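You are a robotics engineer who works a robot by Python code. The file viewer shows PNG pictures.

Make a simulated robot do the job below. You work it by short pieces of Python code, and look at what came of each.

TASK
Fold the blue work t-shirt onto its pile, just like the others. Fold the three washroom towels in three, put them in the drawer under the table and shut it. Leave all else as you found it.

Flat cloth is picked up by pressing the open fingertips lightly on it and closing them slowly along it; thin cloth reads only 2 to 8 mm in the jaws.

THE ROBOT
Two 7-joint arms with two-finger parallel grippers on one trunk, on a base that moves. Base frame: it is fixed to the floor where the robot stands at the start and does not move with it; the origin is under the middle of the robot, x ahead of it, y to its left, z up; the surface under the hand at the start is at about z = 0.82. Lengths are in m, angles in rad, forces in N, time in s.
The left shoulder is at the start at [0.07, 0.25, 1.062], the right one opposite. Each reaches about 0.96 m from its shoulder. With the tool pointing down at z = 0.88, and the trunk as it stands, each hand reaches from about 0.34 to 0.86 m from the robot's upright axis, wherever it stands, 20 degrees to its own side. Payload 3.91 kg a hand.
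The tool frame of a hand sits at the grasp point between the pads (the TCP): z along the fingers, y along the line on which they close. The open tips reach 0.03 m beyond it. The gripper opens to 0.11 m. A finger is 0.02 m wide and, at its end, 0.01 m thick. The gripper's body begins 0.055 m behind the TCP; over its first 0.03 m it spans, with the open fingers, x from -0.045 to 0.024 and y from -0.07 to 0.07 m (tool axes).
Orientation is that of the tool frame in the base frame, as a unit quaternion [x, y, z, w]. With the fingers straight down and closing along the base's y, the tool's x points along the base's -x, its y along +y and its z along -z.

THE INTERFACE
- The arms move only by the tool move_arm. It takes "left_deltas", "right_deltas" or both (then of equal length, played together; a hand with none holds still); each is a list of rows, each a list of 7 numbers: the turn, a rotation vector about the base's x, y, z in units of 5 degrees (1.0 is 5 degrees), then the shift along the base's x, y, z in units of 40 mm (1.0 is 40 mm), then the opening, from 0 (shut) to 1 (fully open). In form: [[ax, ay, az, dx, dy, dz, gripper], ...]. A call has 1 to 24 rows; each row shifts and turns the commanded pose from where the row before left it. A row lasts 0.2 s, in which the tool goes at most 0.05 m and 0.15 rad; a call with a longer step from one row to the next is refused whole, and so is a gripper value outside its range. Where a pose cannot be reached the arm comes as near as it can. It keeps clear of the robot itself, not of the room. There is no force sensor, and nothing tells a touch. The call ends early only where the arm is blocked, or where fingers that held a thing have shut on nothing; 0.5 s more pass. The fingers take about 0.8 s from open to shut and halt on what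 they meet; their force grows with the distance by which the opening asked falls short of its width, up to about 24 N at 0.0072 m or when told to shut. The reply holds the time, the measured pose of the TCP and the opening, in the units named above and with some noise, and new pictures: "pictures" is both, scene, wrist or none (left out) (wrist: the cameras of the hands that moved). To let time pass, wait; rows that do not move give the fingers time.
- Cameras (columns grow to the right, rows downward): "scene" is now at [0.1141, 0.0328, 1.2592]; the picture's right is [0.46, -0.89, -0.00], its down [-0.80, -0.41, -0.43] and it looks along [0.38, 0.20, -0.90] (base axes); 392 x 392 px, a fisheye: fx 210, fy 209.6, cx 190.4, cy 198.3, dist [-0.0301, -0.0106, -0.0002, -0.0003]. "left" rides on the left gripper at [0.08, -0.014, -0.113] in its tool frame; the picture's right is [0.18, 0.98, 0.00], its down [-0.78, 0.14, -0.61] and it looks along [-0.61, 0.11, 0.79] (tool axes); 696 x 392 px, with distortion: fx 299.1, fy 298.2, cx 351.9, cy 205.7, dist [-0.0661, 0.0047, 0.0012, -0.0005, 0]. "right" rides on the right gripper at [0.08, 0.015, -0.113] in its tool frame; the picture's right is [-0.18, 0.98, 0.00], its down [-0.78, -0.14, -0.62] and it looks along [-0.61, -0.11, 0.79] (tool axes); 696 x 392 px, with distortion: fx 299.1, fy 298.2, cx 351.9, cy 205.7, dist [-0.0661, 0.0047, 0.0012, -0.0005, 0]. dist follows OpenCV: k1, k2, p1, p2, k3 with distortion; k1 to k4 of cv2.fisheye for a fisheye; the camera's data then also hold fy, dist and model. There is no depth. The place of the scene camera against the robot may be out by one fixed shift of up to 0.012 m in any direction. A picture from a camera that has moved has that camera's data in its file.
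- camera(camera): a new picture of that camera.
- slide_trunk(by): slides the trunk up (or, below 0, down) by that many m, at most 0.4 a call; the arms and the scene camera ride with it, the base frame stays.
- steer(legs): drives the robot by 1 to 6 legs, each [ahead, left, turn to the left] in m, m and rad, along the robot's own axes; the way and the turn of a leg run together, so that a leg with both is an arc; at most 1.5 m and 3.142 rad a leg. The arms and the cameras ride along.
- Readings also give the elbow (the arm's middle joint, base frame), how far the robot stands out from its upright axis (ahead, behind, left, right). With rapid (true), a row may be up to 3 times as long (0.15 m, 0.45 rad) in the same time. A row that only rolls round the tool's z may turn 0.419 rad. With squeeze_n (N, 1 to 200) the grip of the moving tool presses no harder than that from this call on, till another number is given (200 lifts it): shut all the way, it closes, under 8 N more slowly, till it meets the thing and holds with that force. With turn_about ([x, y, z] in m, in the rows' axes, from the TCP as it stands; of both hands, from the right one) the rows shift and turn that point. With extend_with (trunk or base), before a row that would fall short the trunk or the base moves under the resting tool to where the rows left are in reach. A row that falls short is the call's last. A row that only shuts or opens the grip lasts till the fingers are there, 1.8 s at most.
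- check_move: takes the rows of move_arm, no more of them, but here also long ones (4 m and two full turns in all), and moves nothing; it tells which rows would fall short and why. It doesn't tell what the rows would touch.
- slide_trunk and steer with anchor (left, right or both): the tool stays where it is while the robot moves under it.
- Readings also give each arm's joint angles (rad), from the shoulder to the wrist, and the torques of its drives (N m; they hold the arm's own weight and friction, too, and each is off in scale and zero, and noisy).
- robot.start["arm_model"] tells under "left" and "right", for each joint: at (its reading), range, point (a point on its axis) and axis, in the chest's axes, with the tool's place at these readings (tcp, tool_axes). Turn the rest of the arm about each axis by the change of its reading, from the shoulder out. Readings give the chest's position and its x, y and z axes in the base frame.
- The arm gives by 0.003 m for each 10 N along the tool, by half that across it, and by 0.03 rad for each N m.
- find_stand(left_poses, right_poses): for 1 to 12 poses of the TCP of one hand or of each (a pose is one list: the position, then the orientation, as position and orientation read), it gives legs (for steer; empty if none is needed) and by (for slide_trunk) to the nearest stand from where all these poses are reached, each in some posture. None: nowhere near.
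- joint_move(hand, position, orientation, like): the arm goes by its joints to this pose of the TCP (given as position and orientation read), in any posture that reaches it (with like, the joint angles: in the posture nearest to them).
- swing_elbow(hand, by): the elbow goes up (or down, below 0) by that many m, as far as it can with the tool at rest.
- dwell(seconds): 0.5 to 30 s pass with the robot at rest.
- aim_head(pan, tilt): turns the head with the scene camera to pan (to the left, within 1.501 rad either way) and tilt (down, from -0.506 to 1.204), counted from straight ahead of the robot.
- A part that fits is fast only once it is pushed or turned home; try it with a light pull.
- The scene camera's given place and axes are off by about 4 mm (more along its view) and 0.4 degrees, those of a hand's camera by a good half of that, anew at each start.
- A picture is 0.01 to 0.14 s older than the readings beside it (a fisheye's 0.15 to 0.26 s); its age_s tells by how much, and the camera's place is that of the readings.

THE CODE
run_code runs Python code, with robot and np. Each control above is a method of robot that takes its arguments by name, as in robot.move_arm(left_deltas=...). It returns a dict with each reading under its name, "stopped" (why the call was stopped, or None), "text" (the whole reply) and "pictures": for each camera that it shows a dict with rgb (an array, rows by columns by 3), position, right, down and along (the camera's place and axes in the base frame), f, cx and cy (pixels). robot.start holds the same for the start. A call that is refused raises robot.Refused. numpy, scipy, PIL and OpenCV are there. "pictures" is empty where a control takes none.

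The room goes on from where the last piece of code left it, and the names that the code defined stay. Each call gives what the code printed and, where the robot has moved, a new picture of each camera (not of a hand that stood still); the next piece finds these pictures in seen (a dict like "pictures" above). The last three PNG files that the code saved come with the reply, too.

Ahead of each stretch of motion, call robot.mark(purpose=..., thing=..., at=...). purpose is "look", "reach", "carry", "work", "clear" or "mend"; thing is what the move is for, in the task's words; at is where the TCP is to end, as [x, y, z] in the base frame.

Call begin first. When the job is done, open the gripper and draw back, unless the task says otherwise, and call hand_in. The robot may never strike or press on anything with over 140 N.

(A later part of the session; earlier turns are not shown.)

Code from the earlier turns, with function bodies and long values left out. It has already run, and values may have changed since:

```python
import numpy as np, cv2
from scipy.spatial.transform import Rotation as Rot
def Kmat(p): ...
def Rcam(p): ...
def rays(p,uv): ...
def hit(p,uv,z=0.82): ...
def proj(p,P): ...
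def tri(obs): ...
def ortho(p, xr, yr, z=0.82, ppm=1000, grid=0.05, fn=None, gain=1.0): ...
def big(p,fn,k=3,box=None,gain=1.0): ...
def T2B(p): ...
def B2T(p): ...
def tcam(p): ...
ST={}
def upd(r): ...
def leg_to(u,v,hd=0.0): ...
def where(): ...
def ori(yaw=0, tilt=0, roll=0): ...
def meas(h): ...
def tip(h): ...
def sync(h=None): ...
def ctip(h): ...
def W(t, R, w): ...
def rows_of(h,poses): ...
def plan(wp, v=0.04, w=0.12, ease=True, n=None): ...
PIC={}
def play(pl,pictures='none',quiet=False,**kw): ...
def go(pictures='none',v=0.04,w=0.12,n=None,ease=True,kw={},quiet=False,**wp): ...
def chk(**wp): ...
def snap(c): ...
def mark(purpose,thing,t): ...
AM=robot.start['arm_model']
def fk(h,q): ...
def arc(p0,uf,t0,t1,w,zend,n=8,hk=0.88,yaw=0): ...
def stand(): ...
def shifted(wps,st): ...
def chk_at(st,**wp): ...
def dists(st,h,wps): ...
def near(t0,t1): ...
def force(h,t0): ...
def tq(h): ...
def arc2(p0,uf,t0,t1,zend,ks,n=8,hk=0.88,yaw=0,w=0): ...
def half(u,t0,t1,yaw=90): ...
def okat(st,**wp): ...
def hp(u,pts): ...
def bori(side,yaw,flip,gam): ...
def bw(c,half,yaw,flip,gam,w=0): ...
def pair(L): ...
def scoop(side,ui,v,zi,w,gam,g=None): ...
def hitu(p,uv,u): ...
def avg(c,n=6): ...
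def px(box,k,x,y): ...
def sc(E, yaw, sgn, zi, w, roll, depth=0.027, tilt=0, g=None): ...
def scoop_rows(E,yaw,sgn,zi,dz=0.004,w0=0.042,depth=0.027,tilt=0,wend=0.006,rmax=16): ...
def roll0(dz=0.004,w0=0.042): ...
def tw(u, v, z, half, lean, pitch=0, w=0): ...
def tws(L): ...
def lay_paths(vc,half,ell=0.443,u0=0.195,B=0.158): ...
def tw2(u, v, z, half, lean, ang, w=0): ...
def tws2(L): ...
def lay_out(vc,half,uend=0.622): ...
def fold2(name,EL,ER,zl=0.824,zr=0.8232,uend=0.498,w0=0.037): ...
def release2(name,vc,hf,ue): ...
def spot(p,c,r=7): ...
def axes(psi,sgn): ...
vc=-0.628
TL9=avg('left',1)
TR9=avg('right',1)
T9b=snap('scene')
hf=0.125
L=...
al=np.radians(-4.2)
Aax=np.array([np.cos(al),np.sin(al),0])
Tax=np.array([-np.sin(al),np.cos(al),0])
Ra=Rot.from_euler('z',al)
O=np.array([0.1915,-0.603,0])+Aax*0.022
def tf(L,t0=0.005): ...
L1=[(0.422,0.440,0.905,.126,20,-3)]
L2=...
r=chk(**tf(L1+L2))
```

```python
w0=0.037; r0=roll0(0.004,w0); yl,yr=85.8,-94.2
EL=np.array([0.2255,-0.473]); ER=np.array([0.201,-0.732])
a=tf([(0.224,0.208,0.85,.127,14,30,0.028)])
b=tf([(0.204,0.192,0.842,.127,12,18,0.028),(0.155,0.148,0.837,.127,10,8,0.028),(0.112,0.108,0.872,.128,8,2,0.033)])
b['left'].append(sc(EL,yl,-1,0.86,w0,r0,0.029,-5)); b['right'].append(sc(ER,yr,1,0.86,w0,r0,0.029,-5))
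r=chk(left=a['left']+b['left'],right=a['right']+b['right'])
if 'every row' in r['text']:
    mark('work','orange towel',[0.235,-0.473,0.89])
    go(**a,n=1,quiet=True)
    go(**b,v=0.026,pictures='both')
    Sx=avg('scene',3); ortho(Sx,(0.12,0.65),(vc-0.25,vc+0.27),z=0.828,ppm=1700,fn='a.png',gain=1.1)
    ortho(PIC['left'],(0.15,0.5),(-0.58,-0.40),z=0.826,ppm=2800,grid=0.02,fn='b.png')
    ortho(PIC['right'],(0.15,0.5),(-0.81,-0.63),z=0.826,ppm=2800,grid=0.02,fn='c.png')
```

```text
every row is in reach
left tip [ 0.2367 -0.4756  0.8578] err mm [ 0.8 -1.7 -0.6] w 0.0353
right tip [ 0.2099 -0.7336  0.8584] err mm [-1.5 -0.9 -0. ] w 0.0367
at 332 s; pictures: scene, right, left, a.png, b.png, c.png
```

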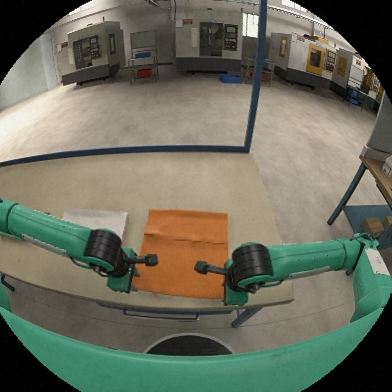

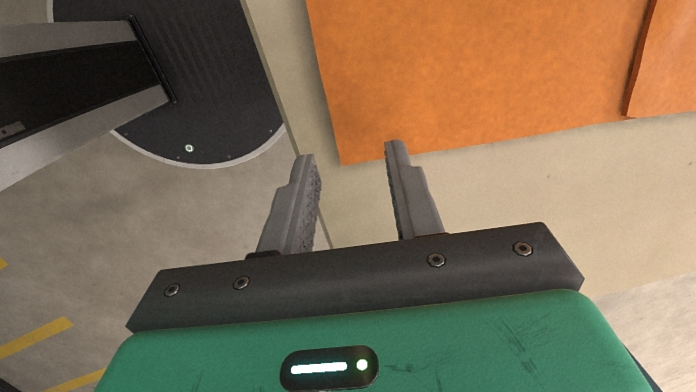

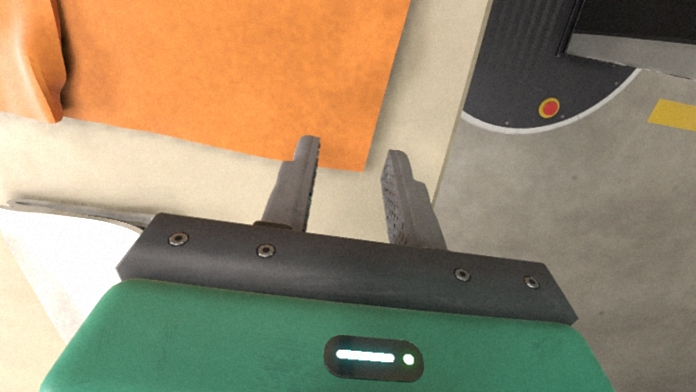

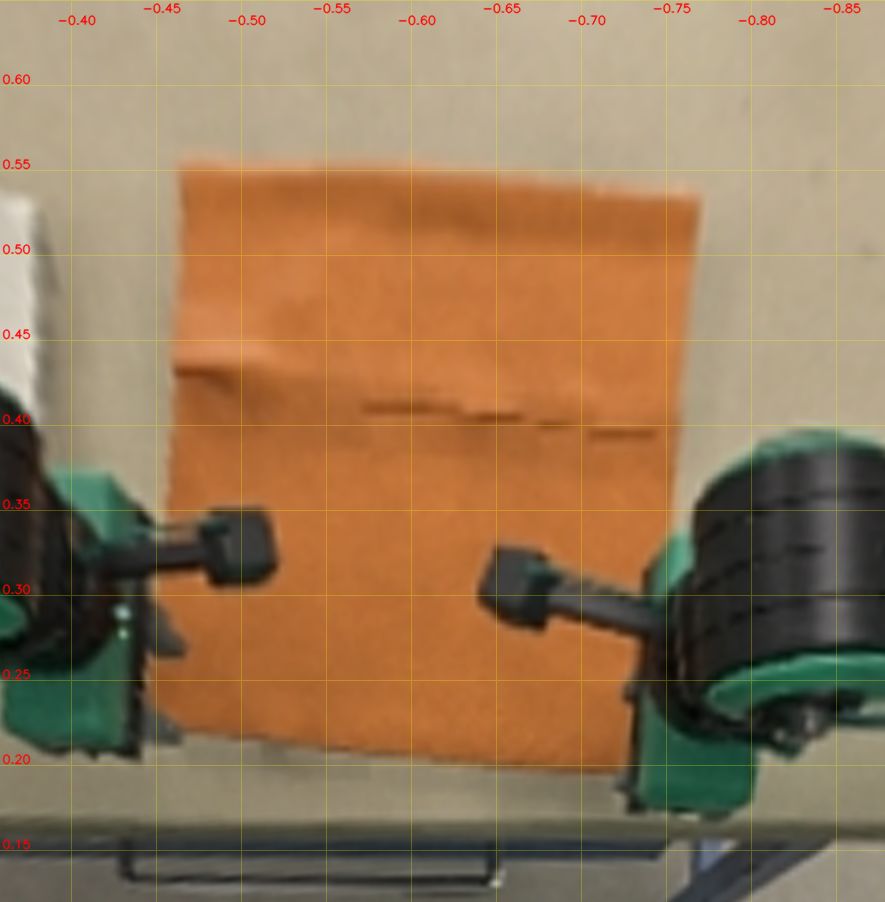

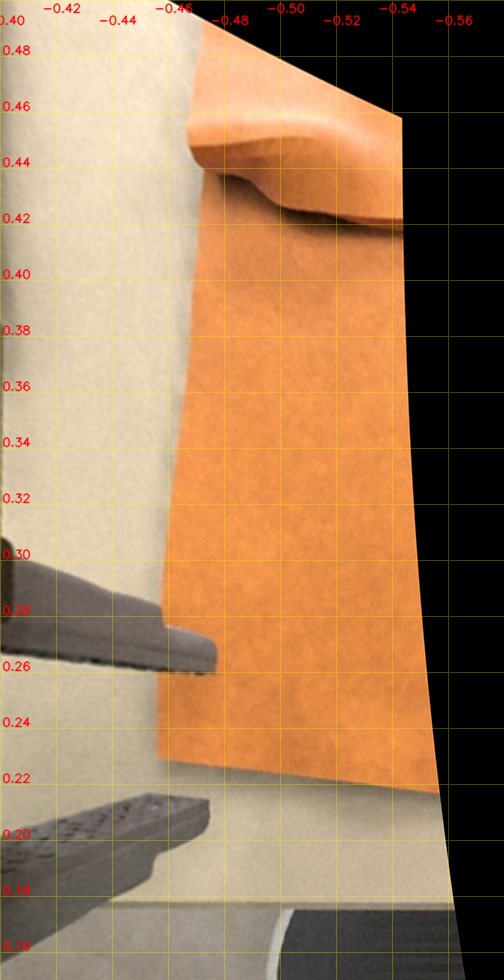

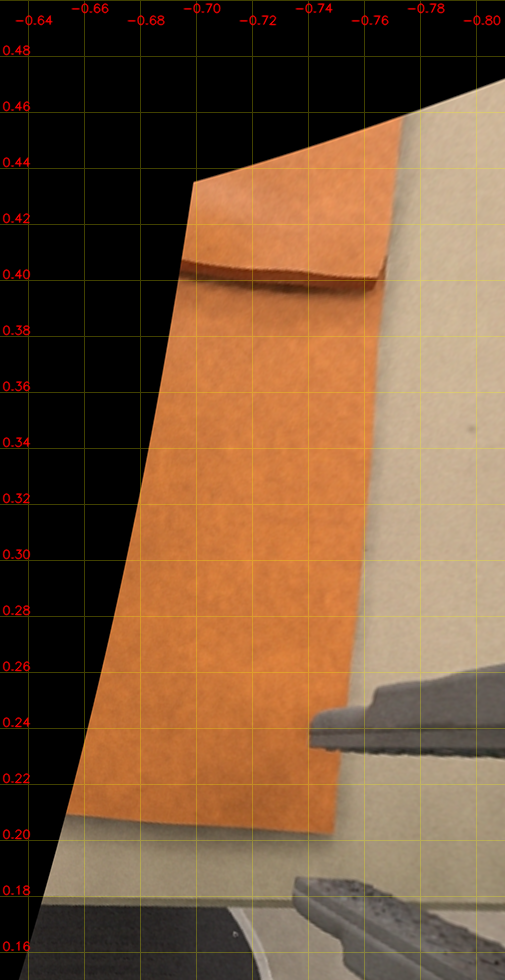

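```python
EL=np.array([0.2275,-0.4735]); ER=np.array([0.2045,-0.7305]); zl,zr=0.823,0.822
mark('reach','orange towel',[0.238,-0.474,0.853])
go(left=[sc(EL,yl,-1,0.836,w0,r0,0.028,-3),sc(EL,yl,-1,zl,w0,r0,0.028,-3)],right=[sc(ER,yr,1,0.836,w0,r0,0.028,-3),sc(ER,yr,1,zr,w0,r0,0.028,-3)],v=0.015)
el=(tip('left')-ctip('left'))[2]; er=(tip('right')-ctip('right'))[2]
zl-=max(0,0.003-el); zr-=max(0,0.003-er); print(zl,zr)
mark('work','orange towel',[0.53,-0.497,0.882])
play({'left':scoop_rows(EL,yl,-1,zl,w0=w0,depth=0.028,tilt=-3),'right':scoop_rows(ER,yr,1,zr,w0=w0,depth=0.028,tilt=-3)})
if min(ST['left_grip_width'],ST['right_grip_width'])>0.002:
    hf=0.129; s0=0.003; se=0.298; m=(s0+0.022+se)/2; hh=(se-s0-0.022)/2-0.012
    f2=[(s0+0.04,0.865,hf,6,10),(m-0.06,0.824+hh*0.78,hf,10,0),(m+0.008,0.824+hh,hf,12,-10),(m+0.08,0.836+hh*0.55,hf,12,-22),(se,0.857,hf-0.001,12,-30)]
    go(**tf([(a[0],)+a for a in f2],t0=0.002),v=0.024,pictures='both')
    Sx=avg('scene',3); ortho(Sx,(0.25,0.65),(vc-0.25,vc+0.25),z=0.833,ppm=1800,fn='a.png',gain=1.1)
    ortho(PIC['left'],(0.32,0.62),(-0.6,-0.4),z=0.834,ppm=2500,grid=0.02,fn='b.png')
    ortho(PIC['right'],(0.32,0.62),(-0.85,-0.65),z=0.834,ppm=2500,grid=0.02,fn='c.png')
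```

```text
left tip [ 0.2368 -0.4757  0.8251] err mm [-0.2 -1.3  3.6] w 0.0354
right tip [ 0.2121 -0.7318  0.8221] err mm [-1.9 -0.7  1.6] w 0.0368
0.823 0.8206319866577219
left tip [ 0.2494 -0.4775  0.8258] err mm [-2.9 -2.1  3.6] w 0.0048
right tip [ 0.2244 -0.7327  0.823 ] err mm [-5.  -0.5  3.1] w 0.0042
left tip [ 0.5203 -0.4991  0.8557] err mm [-0.  -2.2 -1.2] w 0.0045
right tip [ 0.4996 -0.7537  0.8562] err mm [-1.8 -1.6 -0.8] w 0.0036
at 339 s; pictures: scene, right, left, a.png, b.png, c.png
```

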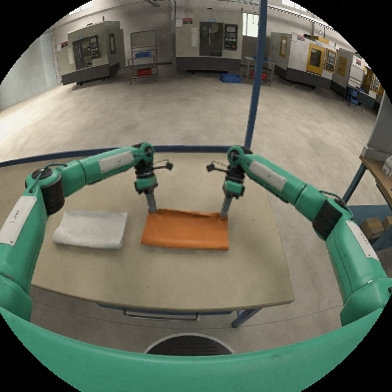

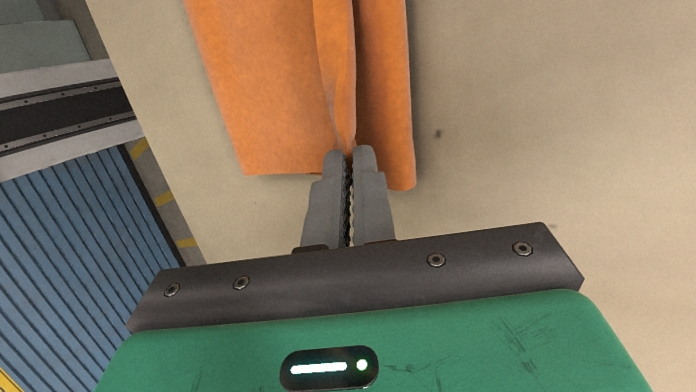

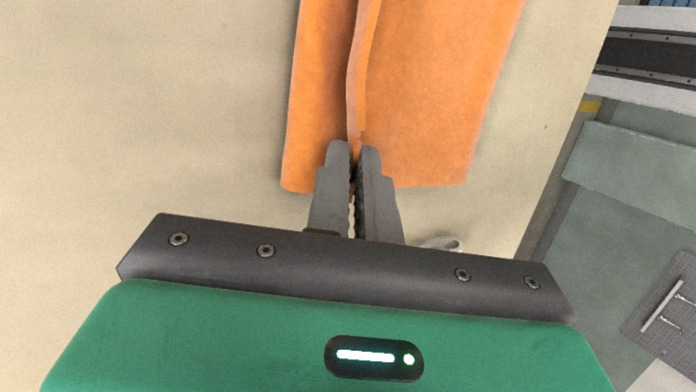

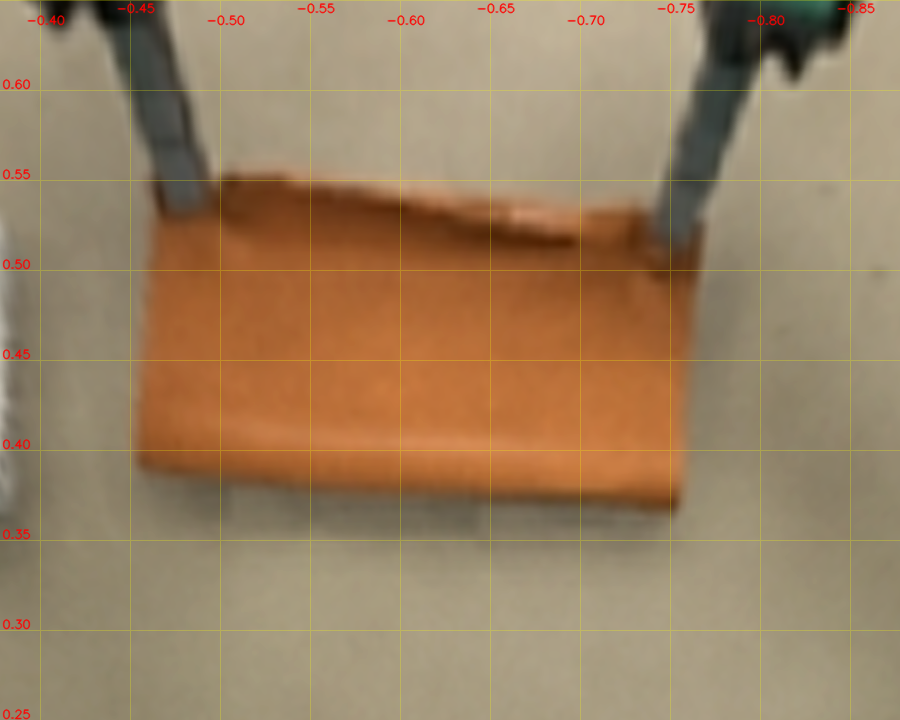

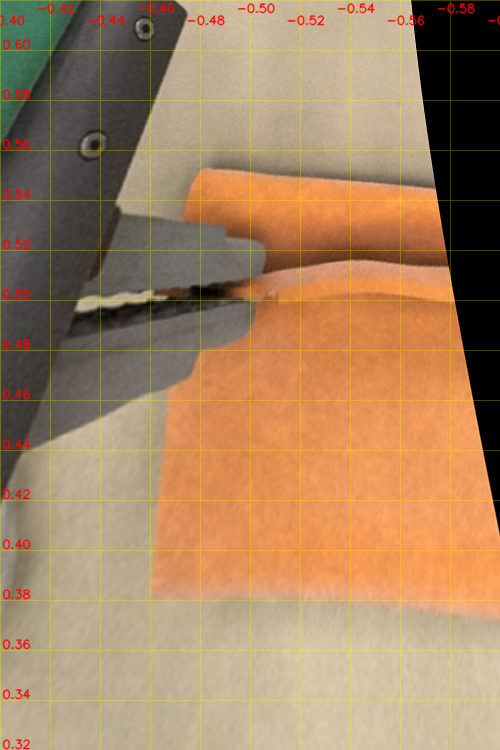

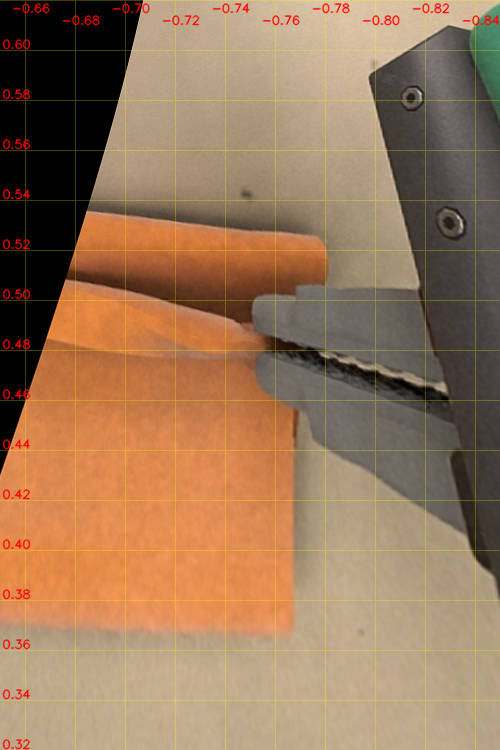

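```python
mark('clear','orange towel',[0.5,-0.48,1.03])
a=[(se+0.002,0.854,hf,12,-28,0.024)]
b=[(se+0.03,0.847,hf-0.002,12,-20,0.024),(se+0.065,0.848,hf-0.002,12,-12,0.026),(se+0.06,0.92,hf+0.005,12,-5,0.035),(0.27,1.0,0.16,10,0,0.04)]
go(**tf([(x[0],)+x for x in a],t0=0.002),n=1,quiet=True)
go(**tf([(x[0],)+x for x in b],t0=0.002),v=0.03,pictures='both')
Sx=avg('scene',4); ortho(Sx,(0.25,0.65),(vc-0.25,vc+0.25),z=0.833,ppm=1800,fn='a.png',gain=1.1)
big(PIC['left'],'b.png',2);big(PIC['right'],'c.png',2)
```

```text
left tip [ 0.495  -0.464   0.9992] err mm [ 0.5 -1.  -0.8] w 0.0393
right tip [ 0.4703 -0.7835  0.999 ] err mm [-0.9 -1.5 -1. ] w 0.0386
at 343 s; pictures: scene, right, left, a.png, b.png, c.png
```

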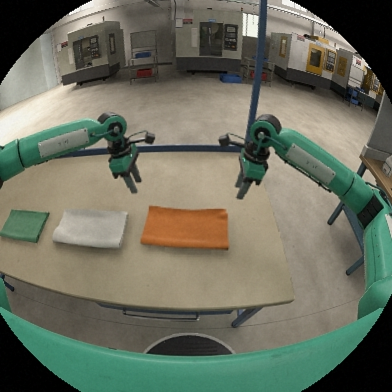

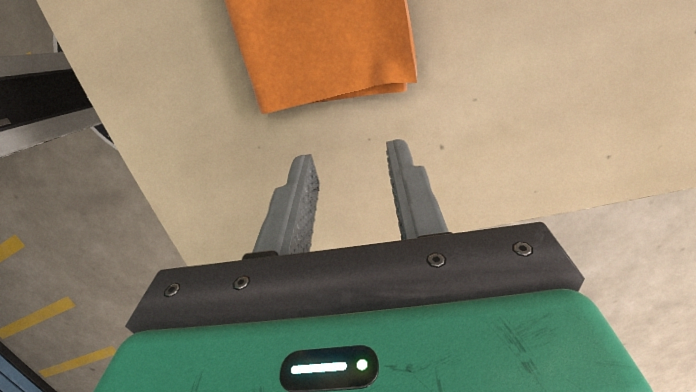

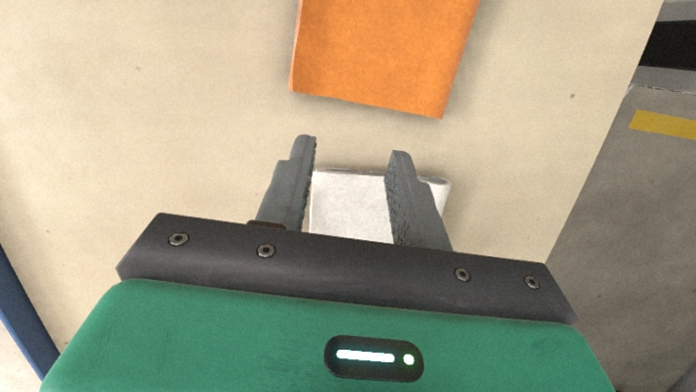

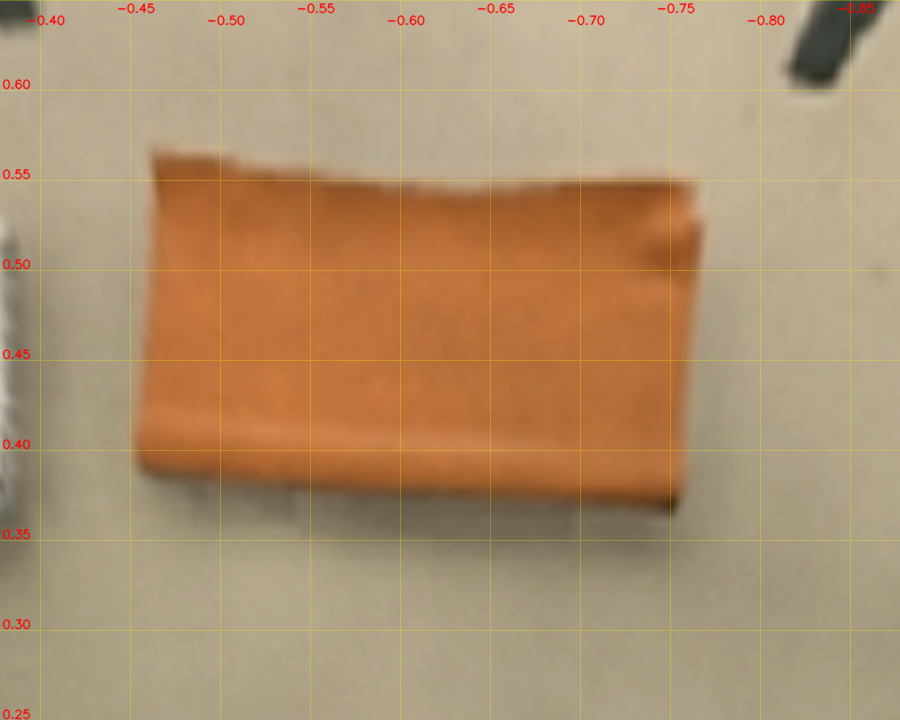

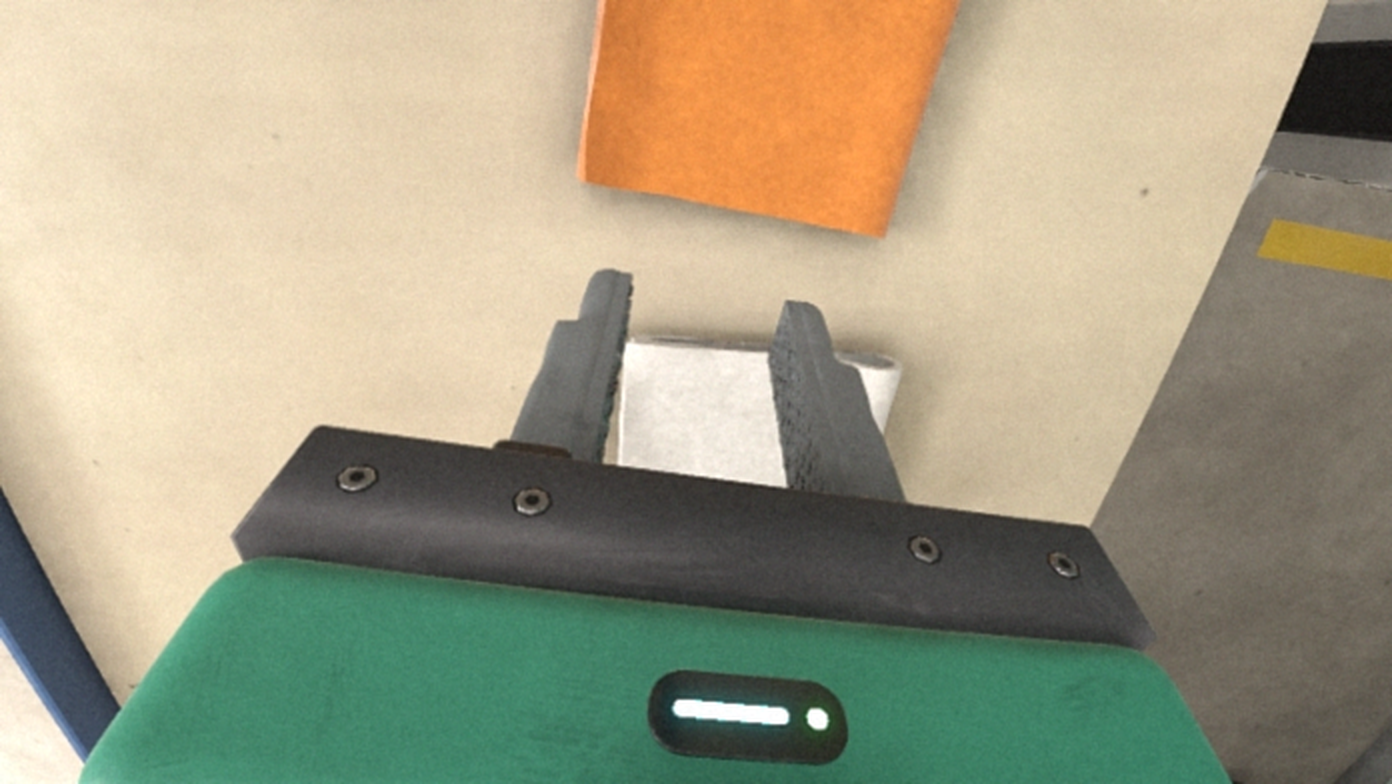

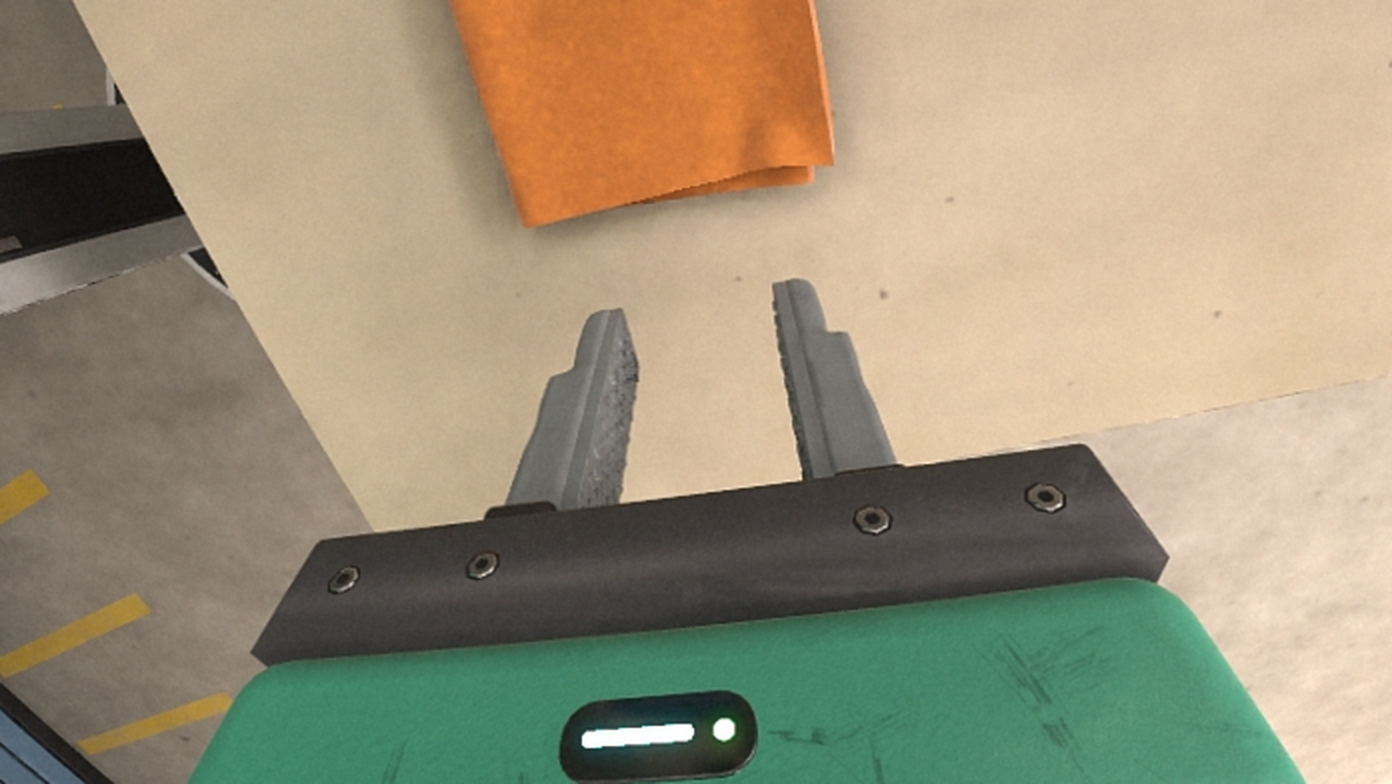

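```python
S_a=avg('scene',6)
big(S_a,'a.png',6,box=(80,280,280,345),gain=1.5)
def hd(u,v,z,pitch,w,yaw=-90):
    return W([u,v,z],Rot.from_euler('y',-pitch,degrees=True)*ori(yaw,0),w)
for st in [(-0.36,-0.27,0,1.12),(-0.36,-0.27,0,1.2),(-0.42,-0.27,0,1.12),(-0.42,-0.3,0,1.22),(-0.5,-0.53,0,1.12)]:
    for pitch in (55,75):
        wps=[hd(0.10,-0.53,0.85,pitch*0.6,0.05),hd(0.10,-0.53,0.70,pitch,0.05),hd(0.18,-0.53,0.66,pitch,0.05),hd(0.0,-0.53,0.66,pitch,0),hd(-0.1,-0.53,0.66,pitch,0),hd(-0.2,-0.53,0.66,pitch,0)]
        print(st,pitch,okat(np.array(st),right=wps)[:260])
```

```text
(-0.36, -0.27, 0, 1.12) 55 right hand would fall short: row 2, 3, 4, 5, 6 (row 2: joint 4, 5 at its end (1 is at the shoulder); short by 0.1 m and 0.244 rad; another posture of the arm reaches the last pose; with extend_with the robot looks for a place from which the rows are in reach)
(-0.36, -0.27, 0, 1.12) 75 right hand would fall short: row 1, 2, 3, 4, 5, 6 (row 1: joint 4 at its end (1 is at the shoulder); short by 0.018 m and 0.07 rad; another posture of the arm reaches the last pose; with extend_with the robot looks for a place from which the rows are in reach)
(-0.36, -0.27, 0, 1.2) 55 right hand would fall short: row 2, 3, 4, 5, 6 (row 2: joint 5 at its end (1 is at the shoulder); short by 0.13 m and 0.332 rad; another posture of the arm reaches the last pose; with extend_with the robot looks for a place from which the rows are in reach)
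(-0.36, -0.27, 0, 1.2) 75 right hand would fall short: row 1, 2, 3, 4, 5, 6 (row 1: joint 5 at its end (1 is at the shoulder); short by 0.021 m and 0.07 rad; another posture of the arm reaches the last pose; with extend_with the robot looks for a place from which the rows are in reach)
(-0.42, -0.27, 0, 1.12) 55 right hand would fall short: row 2, 3, 4, 5, 6 (row 2: joint 5 at its end (1 is at the shoulder); short by 0.083 m and 0.209 rad; another posture of the arm reaches the last pose; with extend_with the robot looks for a place from which the rows are in reach)
(-0.42, -0.27, 0, 1.12) 75 right hand would fall short: row 2, 3, 4, 5, 6 (row 2: joint 5 at its end (1 is at the shoulder); short by 0.145 m and 0.454 rad; another posture of the arm reaches the last pose; with extend_with the robot looks for a place from which the rows are in reach)
(-0.42, -0.3, 0, 1.22) 55 right hand would fall short: row 2, 3, 4, 5, 6 (row 2: joint 5 at its end (1 is at the shoulder); short by 0.12 m and 0.297 rad; another posture of the arm reaches the last pose; with extend_with the robot looks for a place from which the rows are in reach)
(-0.42, -0.3, 0, 1.22) 75 right hand would fall short: row 1, 2, 3, 4, 5, 6 (row 1: joint 5 at its end (1 is at the shoulder); short by 0.014 m and 0.052 rad; another posture of the arm reaches the last pose; with extend_with the robot looks for a place from which the rows are in reach
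(-0.5, -0.53, 0, 1.12) 55 every row is in reach
(-0.5, -0.53, 0, 1.12) 75 right hand would fall short: row 2, 3, 4, 5, 6 (row 2: joint 3, 5 at its end (1 is at the shoulder); short by 0.022 m and 0.07 rad; another posture of the arm reaches the last pose; with extend_with the robot looks for a place from which the rows are in reach)
at 343 s; pictures: scene, a.png
```

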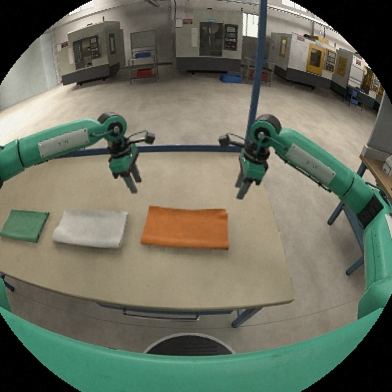

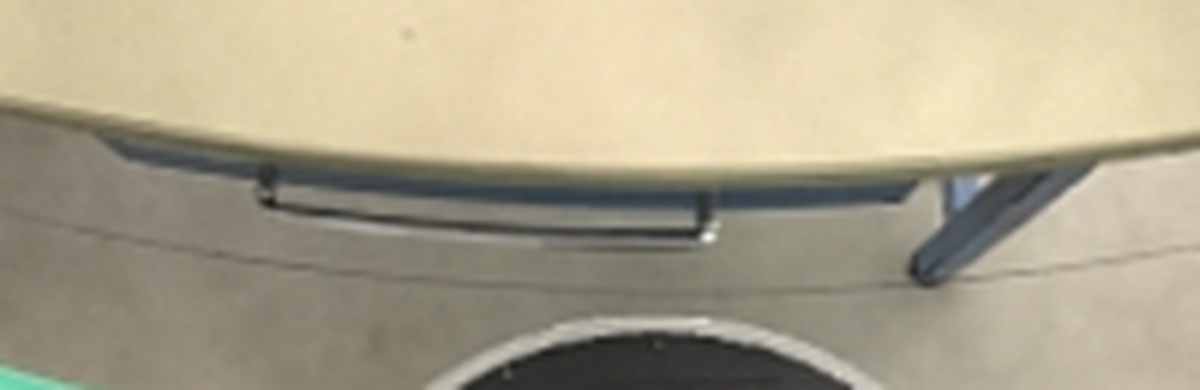

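```python
for h in('left','right'): print(h,np.round(AM[h]['range'],2).tolist())
where()
def short(t):
    return 'OK' if 'every row' in t else t[t.find('row'):][:75]
import itertools
for h,yaw in(('right',-90),('left',90)):
  for st in [(-0.5,-0.53,0,1.12),(-0.5,-0.53,0,1.0),(-0.42,-0.53,0,1.1),(-0.55,-0.53,0,1.05),(-0.45,-0.42 if h=='right' else -0.64,0,1.05),(-0.45,-0.3 if h=='right' else -0.76,0,1.0)]:
    for pitch in (50,65):
        vv=-0.56 if h=='right' else -0.50
        wps=[hd(0.10,vv,0.85,pitch*0.6,0.05,yaw),hd(0.10,vv,0.70,pitch,0.05,yaw),hd(0.18,vv,0.66,pitch,0.05,yaw),hd(0.0,vv,0.66,pitch,0,yaw),hd(-0.1,vv,0.66,pitch,0,yaw),hd(-0.2,vv,0.66,pitch,0,yaw)]
        print(h,st,pitch,short(okat(np.array(st),**{h:wps})))
```

```text
left [[-1.15, 2.97], [-0.4, 2.57], [-2.57, 2.57], [0.03, 2.51], [-2.86, 2.86], [-2.01, 2.01], [-3.0, 3.0]]
right [[-1.15, 2.97], [-0.4, 2.57], [-2.57, 2.57], [0.03, 2.51], [-2.86, 2.86], [-2.01, 2.01], [-3.0, 3.0]]
base T [-0.128 -0.628] 0.004 chest z 1.2191 t 342.9
left [ 0.4955 -0.4586  1.0287] w 0.0393 z [-0.02 -0.18 -0.98] y [-1.    0.07  0.  ] q [ 1.73  0.68 -1.8   1.64 -1.34  1.3  -0.74] elb [ 0.26 -0.14  1.27]
right [ 0.4699 -0.7887  1.0285] w 0.0386 z [ 0.01  0.17 -0.98] y [ 1.   -0.07  0.  ] q [ 1.3   0.69 -1.2   1.75 -1.67  1.64 -0.48] elb [ 0.25 -1.12  1.14]
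right (-0.5, -0.53, 0, 1.12) 50 OK
right (-0.5, -0.53, 0, 1.12) 65 row 2, 3, 4, 5, 6 (row 2: joint 3, 5 at its end (1 is at the shoulder); sho
right (-0.5, -0.53, 0, 1.0) 50 row 6 (row 6: the arm would meet the robot's body; short by 0.064 m and 0.0
right (-0.5, -0.53, 0, 1.0) 65 row 6 (row 6: joint 2, 3, 6 at its end (1 is at the shoulder); short by 0.0
right (-0.42, -0.53, 0, 1.1) 50 row 6 (row 6: joint 3, 6 at its end (1 is at the shoulder); short by 0.056 
right (-0.42, -0.53, 0, 1.1) 65 row 3, 4, 5, 6 (row 3: joint 3, 5 at its end (1 is at the shoulder); short 
right (-0.55, -0.53, 0, 1.05) 50 OK
right (-0.55, -0.53, 0, 1.05) 65 row 6 (row 6: joint 3, 6 at its end (1 is at the shoulder); short by 0.039 
right (-0.45, -0.42, 0, 1.05) 50 row 4, 5, 6 (row 4: joint 3, 5 at its end (1 is at the shoulder); short by 
right (-0.45, -0.42, 0, 1.05) 65 row 2, 3, 4, 5, 6 (row 2: joint 3, 5 at its end (1 is at the shoulder); sho
right (-0.45, -0.3, 0, 1.0) 50 row 2, 3, 4, 5, 6 (row 2: joint 5 at its end (1 is at the shoulder); short 
right (-0.45, -0.3, 0, 1.0) 65 row 2, 3, 4, 5, 6 (row 2: joint 5 at its end (1 is at the shoulder); short 
left (-0.5, -0.53, 0, 1.12) 50 OK
left (-0.5, -0.53, 0, 1.12) 65 row 2, 3, 4, 5, 6 (row 2: joint 3, 5 at its end (1 is at the shoulder); sho
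left (-0.5, -0.53, 0, 1.0) 50 row 6 (row 6: the arm would meet the robot's body; short by 0.061 m and 0.0
left (-0.5, -0.53, 0, 1.0) 65 row 6 (row 6: joint 2, 3, 6 at its end (1 is at the shoulder); short by 0.0
left (-0.42, -0.53, 0, 1.1) 50 row 6 (row 6: joint 3, 6 at its end (1 is at the shoulder); short by 0.056 
left (-0.42, -0.53, 0, 1.1) 65 row 3, 4, 5, 6 (row 3: joint 3, 5 at its end (1 is at the shoulder); short 
left (-0.55, -0.53, 0, 1.05) 50 OK
left (-0.55, -0.53, 0, 1.05) 65 row 6 (row 6: joint 3, 6 at its end (1 is at the shoulder); short by 0.039 
left (-0.45, -0.64, 0, 1.05) 50 row 4, 5, 6 (row 4: joint 3, 5 at its end (1 is at the shoulder); short by 
left (-0.45, -0.64, 0, 1.05) 65 row 2, 3, 4, 5, 6 (row 2: joint 3, 5 at its end (1 is at the shoulder); sho
left (-0.45, -0.76, 0, 1.0) 50 row 2, 3, 4, 5, 6 (row 2: joint 5 at its end (1 is at the shoulder); short 
left (-0.45, -0.76, 0, 1.0) 65 row 2, 3, 4, 5, 6 (row 2: joint 5 at its end (1 is at the shoulder); short
at 343 s; pictures: scene
```

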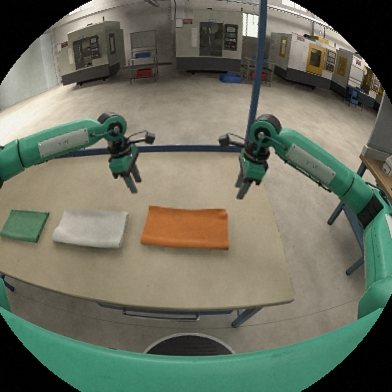

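```python
mark('reach','drawer',[0.11,-0.69,0.93])
r=upd(robot.steer(legs=[leg_to(-0.49,-0.53,0.0)]))
r=upd(robot.slide_trunk(by=1.12-ST['chest position'][2])); sync(); where()
S_b=avg('scene',6); big(S_b,'a.png',2.5,gain=1.2); big(S_b,'b.png',7,box=(110,190,280,280),gain=1.6)
```

```text
base T [-0.489 -0.537] -0.011 chest z 1.1207 t 347.6
left [ 0.1368 -0.3698  0.9291] w 0.0393 z [-0.01 -0.17 -0.98] y [-1.    0.08 -0.  ] q [ 1.73  0.68 -1.8   1.64 -1.35  1.3  -0.73] elb [-0.1  -0.05  1.17]
right [ 0.1075 -0.6983  0.9301] w 0.0386 z [ 0.02  0.17 -0.98] y [ 1.   -0.08  0.  ] q [ 1.3   0.68 -1.2   1.75 -1.67  1.64 -0.48] elb [-0.11 -1.03  1.04]
at 348 s; pictures: scene, right, left, a.png, b.png
```

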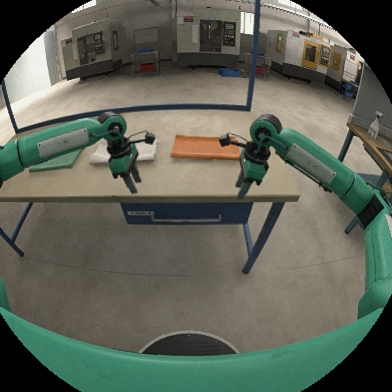

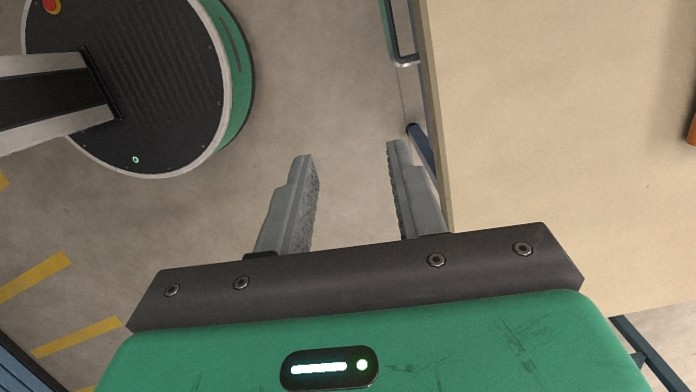

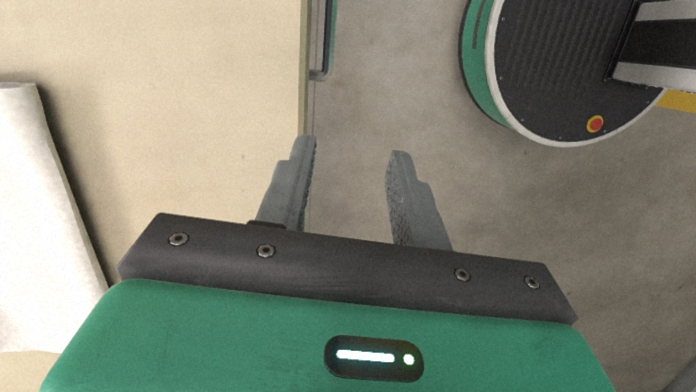

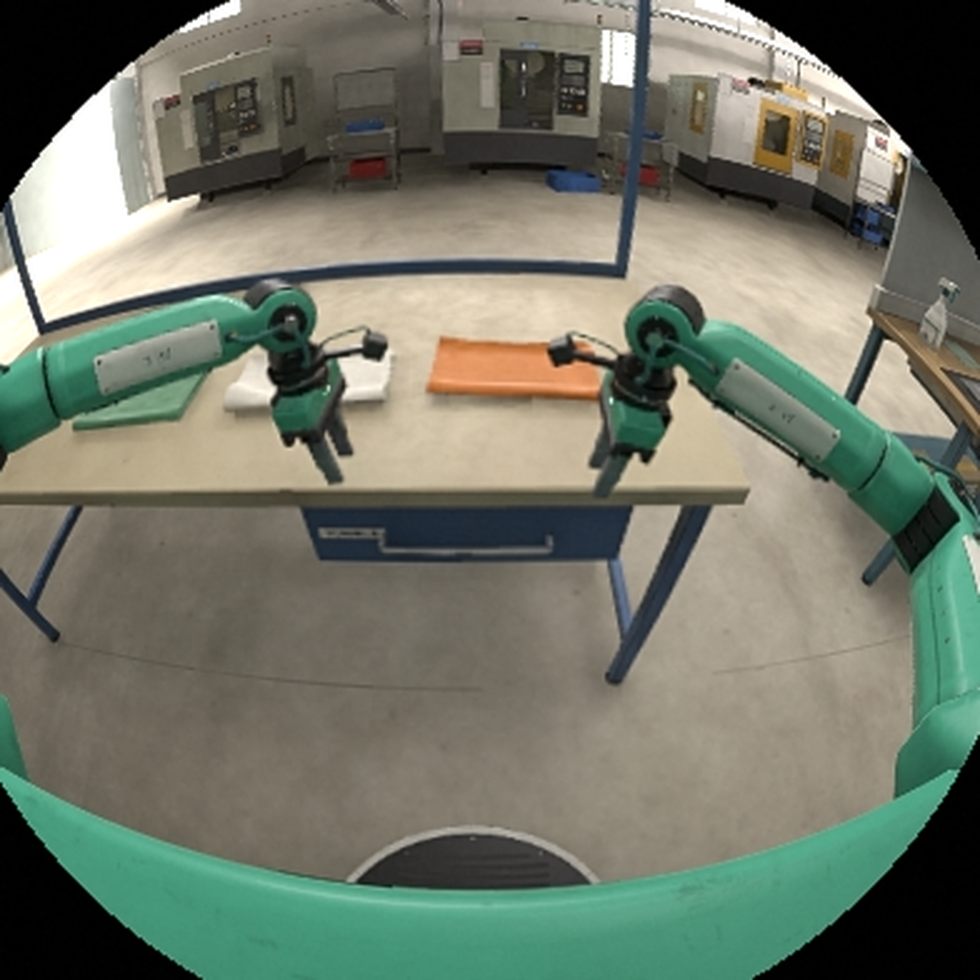

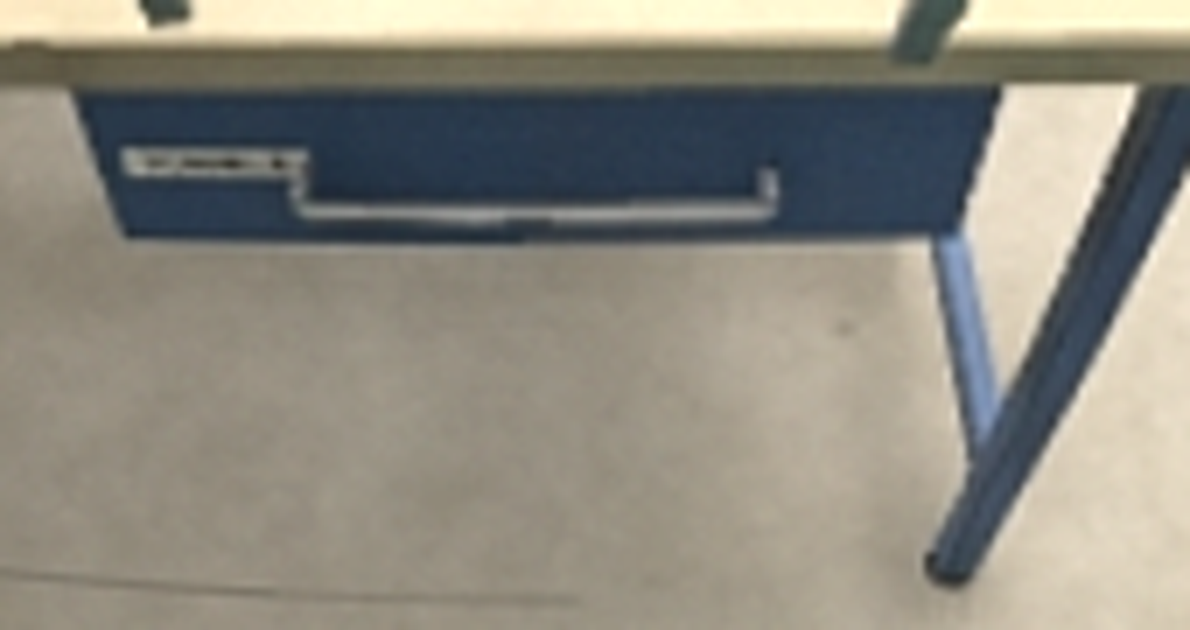

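```python
HL=avg('left',4);HR=avg('right',4)
big(HL,'a.png',8,box=(280,0,370,100),gain=1.3);big(HR,'b.png',8,box=(360,0,450,100),gain=1.3)
def cor(p):  # scene camera with its fixed offset taken out
    q=dict(p); q['position']=np.array(p['position'])+np.array([0.005,-0.009,0]); return q
A=cor(S_a);B=cor(S_b)
print('L end',tri([(A,(80+268/6-.5,280+203/6-.5)),(B,(110+303/7-.5,190+210/7-.5))]))
print('R end',tri([(A,(80+708/6-.5,280+238/6-.5)),(B,(110+768/7-.5,190+210/7-.5))]))
print('front BL',tri([(A,(80+128/6-.5,280+160/6-.5)),(B,(110+127/7-.5,190+240/7-.5))]))
print('front BR',tri([(A,(80+898/6-.5,280+203/6-.5)),(B,(110+960/7-.5,190+236/7-.5))]))
```

```text
L end (array([ 0.16487486, -0.40095523,  0.7014112 ]), [0.0010729977183719182, 0.0010729977183719184])
R end (array([ 0.15840426, -0.66063465,  0.70773499]), [0.0016014209526295047, 0.001601420952629661])
front BL (array([ 0.19371355, -0.27480523,  0.63246636]), [0.0006593736935967782, 0.0006593736935968248])
front BR (array([ 0.18889578, -0.78714039,  0.63988992]), [0.0024748265852002557, 0.002474826585200272])
at 348 s; pictures: a.png, b.png
```

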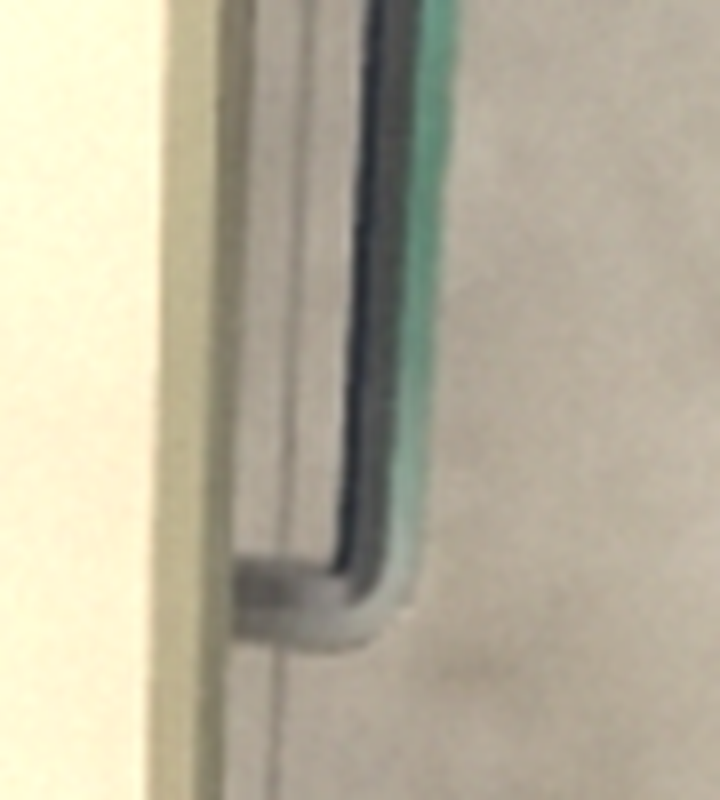

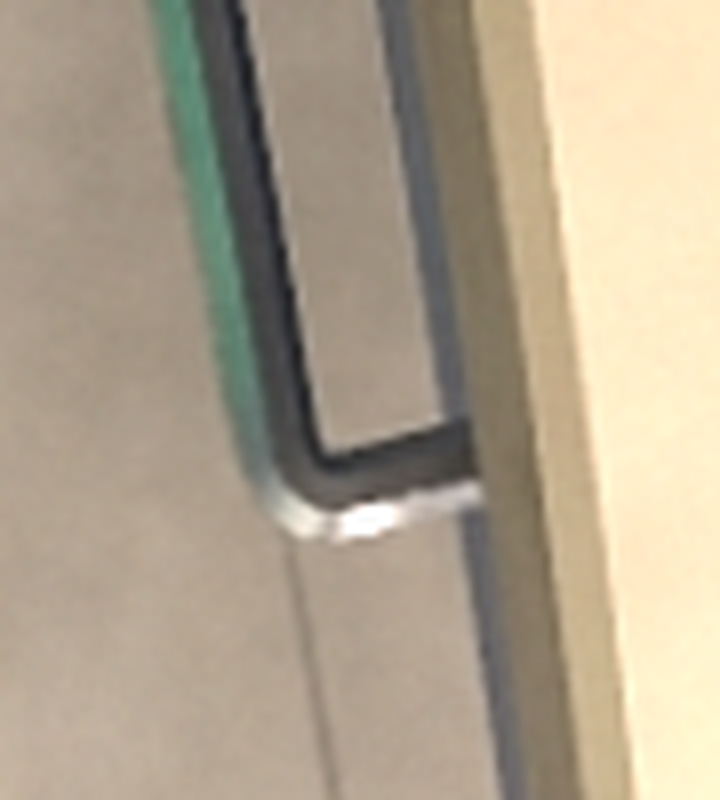

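```python
pl=(280+372/8-.5,600/8-.5); pr_=(360+300/8-.5,490/8-.5)
print('L',tri([(HL,pl),(B,(110+303/7-.5,190+210/7-.5))]))
print('R',tri([(HR,pr_),(B,(110+768/7-.5,190+210/7-.5))]))
for z in (0.68,0.70,0.72):
    print(z,np.round(hit(HL,[pl,(280+412/8-.5,0)],z),4).tolist(),np.round(hit(HR,[pr_,(360+193/8-.5,0)],z),4).tolist())
print('bar width',np.linalg.norm(np.diff(hit(HR,[(360+195/8,30),(360+288/8,28.5)],0.70),axis=0)))
print('front bottom edge',np.round(hit(HR,[(360+378/8-.5,0),(360+498/8-.5,99)],0.635),4))
print('table edge top',np.round(hit(HR,[(360+530/8-.5,0),(360+632/8-.5,99)],0.8215),4),np.round(hit(HL,[(280+168/8-.5,0),(280+148/8-.5,99)],0.8215),4))
print('table edge low',np.round(hitu(B,[(190,190+88/7-.5),(190,190+45/7-.5)],0.177),4))
```

```text
L (array([ 0.16157477, -0.40278663,  0.70655535]), [0.001782772529693332, 0.0017827725296933213])
R (array([ 0.16204087, -0.66058855,  0.70354906]), [0.00074144573513005, 0.0007414457351302654])
0.68 [[0.1632, -0.4025, 0.68], [0.1625, -0.4785, 0.68]] [[0.1643, -0.6627, 0.68], [0.1627, -0.5996, 0.68]]
0.7 [[0.1623, -0.404, 0.7], [0.1616, -0.4759, 0.7]] [[0.1623, -0.6615, 0.7], [0.1608, -0.6018, 0.7]]
0.72 [[0.1613, -0.4055, 0.72], [0.1607, -0.4734, 0.72]] [[0.1604, -0.6604, 0.72], [0.159, -0.604, 0.72]]
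bar width 0.012123006914330563
front bottom edge [[ 0.1936 -0.6015  0.635 ]
 [ 0.1915 -0.7203  0.635 ]]
table edge top [[ 0.1766 -0.622   0.8215]
 [ 0.1754 -0.6881  0.8215]] [[ 0.1763 -0.4588  0.8215]
 [ 0.1764 -0.3942  0.8215]]
table edge low [[ 0.177  -0.5462  0.7886]
 [ 0.177  -0.5463  0.8202]]
at 348 s; pictures: none, as the robot has not moved
```

```python
PT=53; zt=np.array([np.sin(np.radians(PT)),0,-np.cos(np.radians(PT))]); BAR=np.array([0.162,-0.535,0.704])
def hb(back,w,du=0,bar=None):
    t=(BAR if bar is None else bar)+zt*(0.015-back)+np.array([du,0,0]); return hd(t[0],t[1],t[2],PT,w)
wr=[W([0.10,-0.62,0.85],Rot.from_euler('y',-25,degrees=True)*ori(-92,-5),0.034),hb(0.085,0.028),hb(0.045,0.028)]
r=chk(right=wr+[hb(0,0.028),hb(0,0,-0.1),hb(0,0,-0.2),hb(0,0,-0.3),hb(0,0,-0.36)])
mark('reach','drawer',BAR-zt*0.015)
go(right=wr,pictures='both')
HR2=avg('right',3); big(HR2,'a.png',2); where()
```

```text
every row is in reach
right tip [ 0.1381 -0.5353  0.7214] err mm [ 0.1 -0.2 -0.7] w 0.0277
base T [-0.489 -0.537] -0.011 chest z 1.1198 t 351.1
left [ 0.1364 -0.369   0.9287] w 0.0393 z [-0.01 -0.17 -0.98] y [-1.    0.08 -0.  ] q [ 1.73  0.68 -1.8   1.64 -1.35  1.3  -0.73] elb [-0.1  -0.05  1.17]
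right [ 0.1142 -0.5352  0.7394] w 0.0277 z [ 0.8 -0.  -0.6] y [0.6 0.  0.8] q [ 1.36  0.23 -2.05  1.74 -2.86  1.34  0.42] elb [-0.04 -0.86  1.03]
at 351 s; pictures: scene, right, a.png
```

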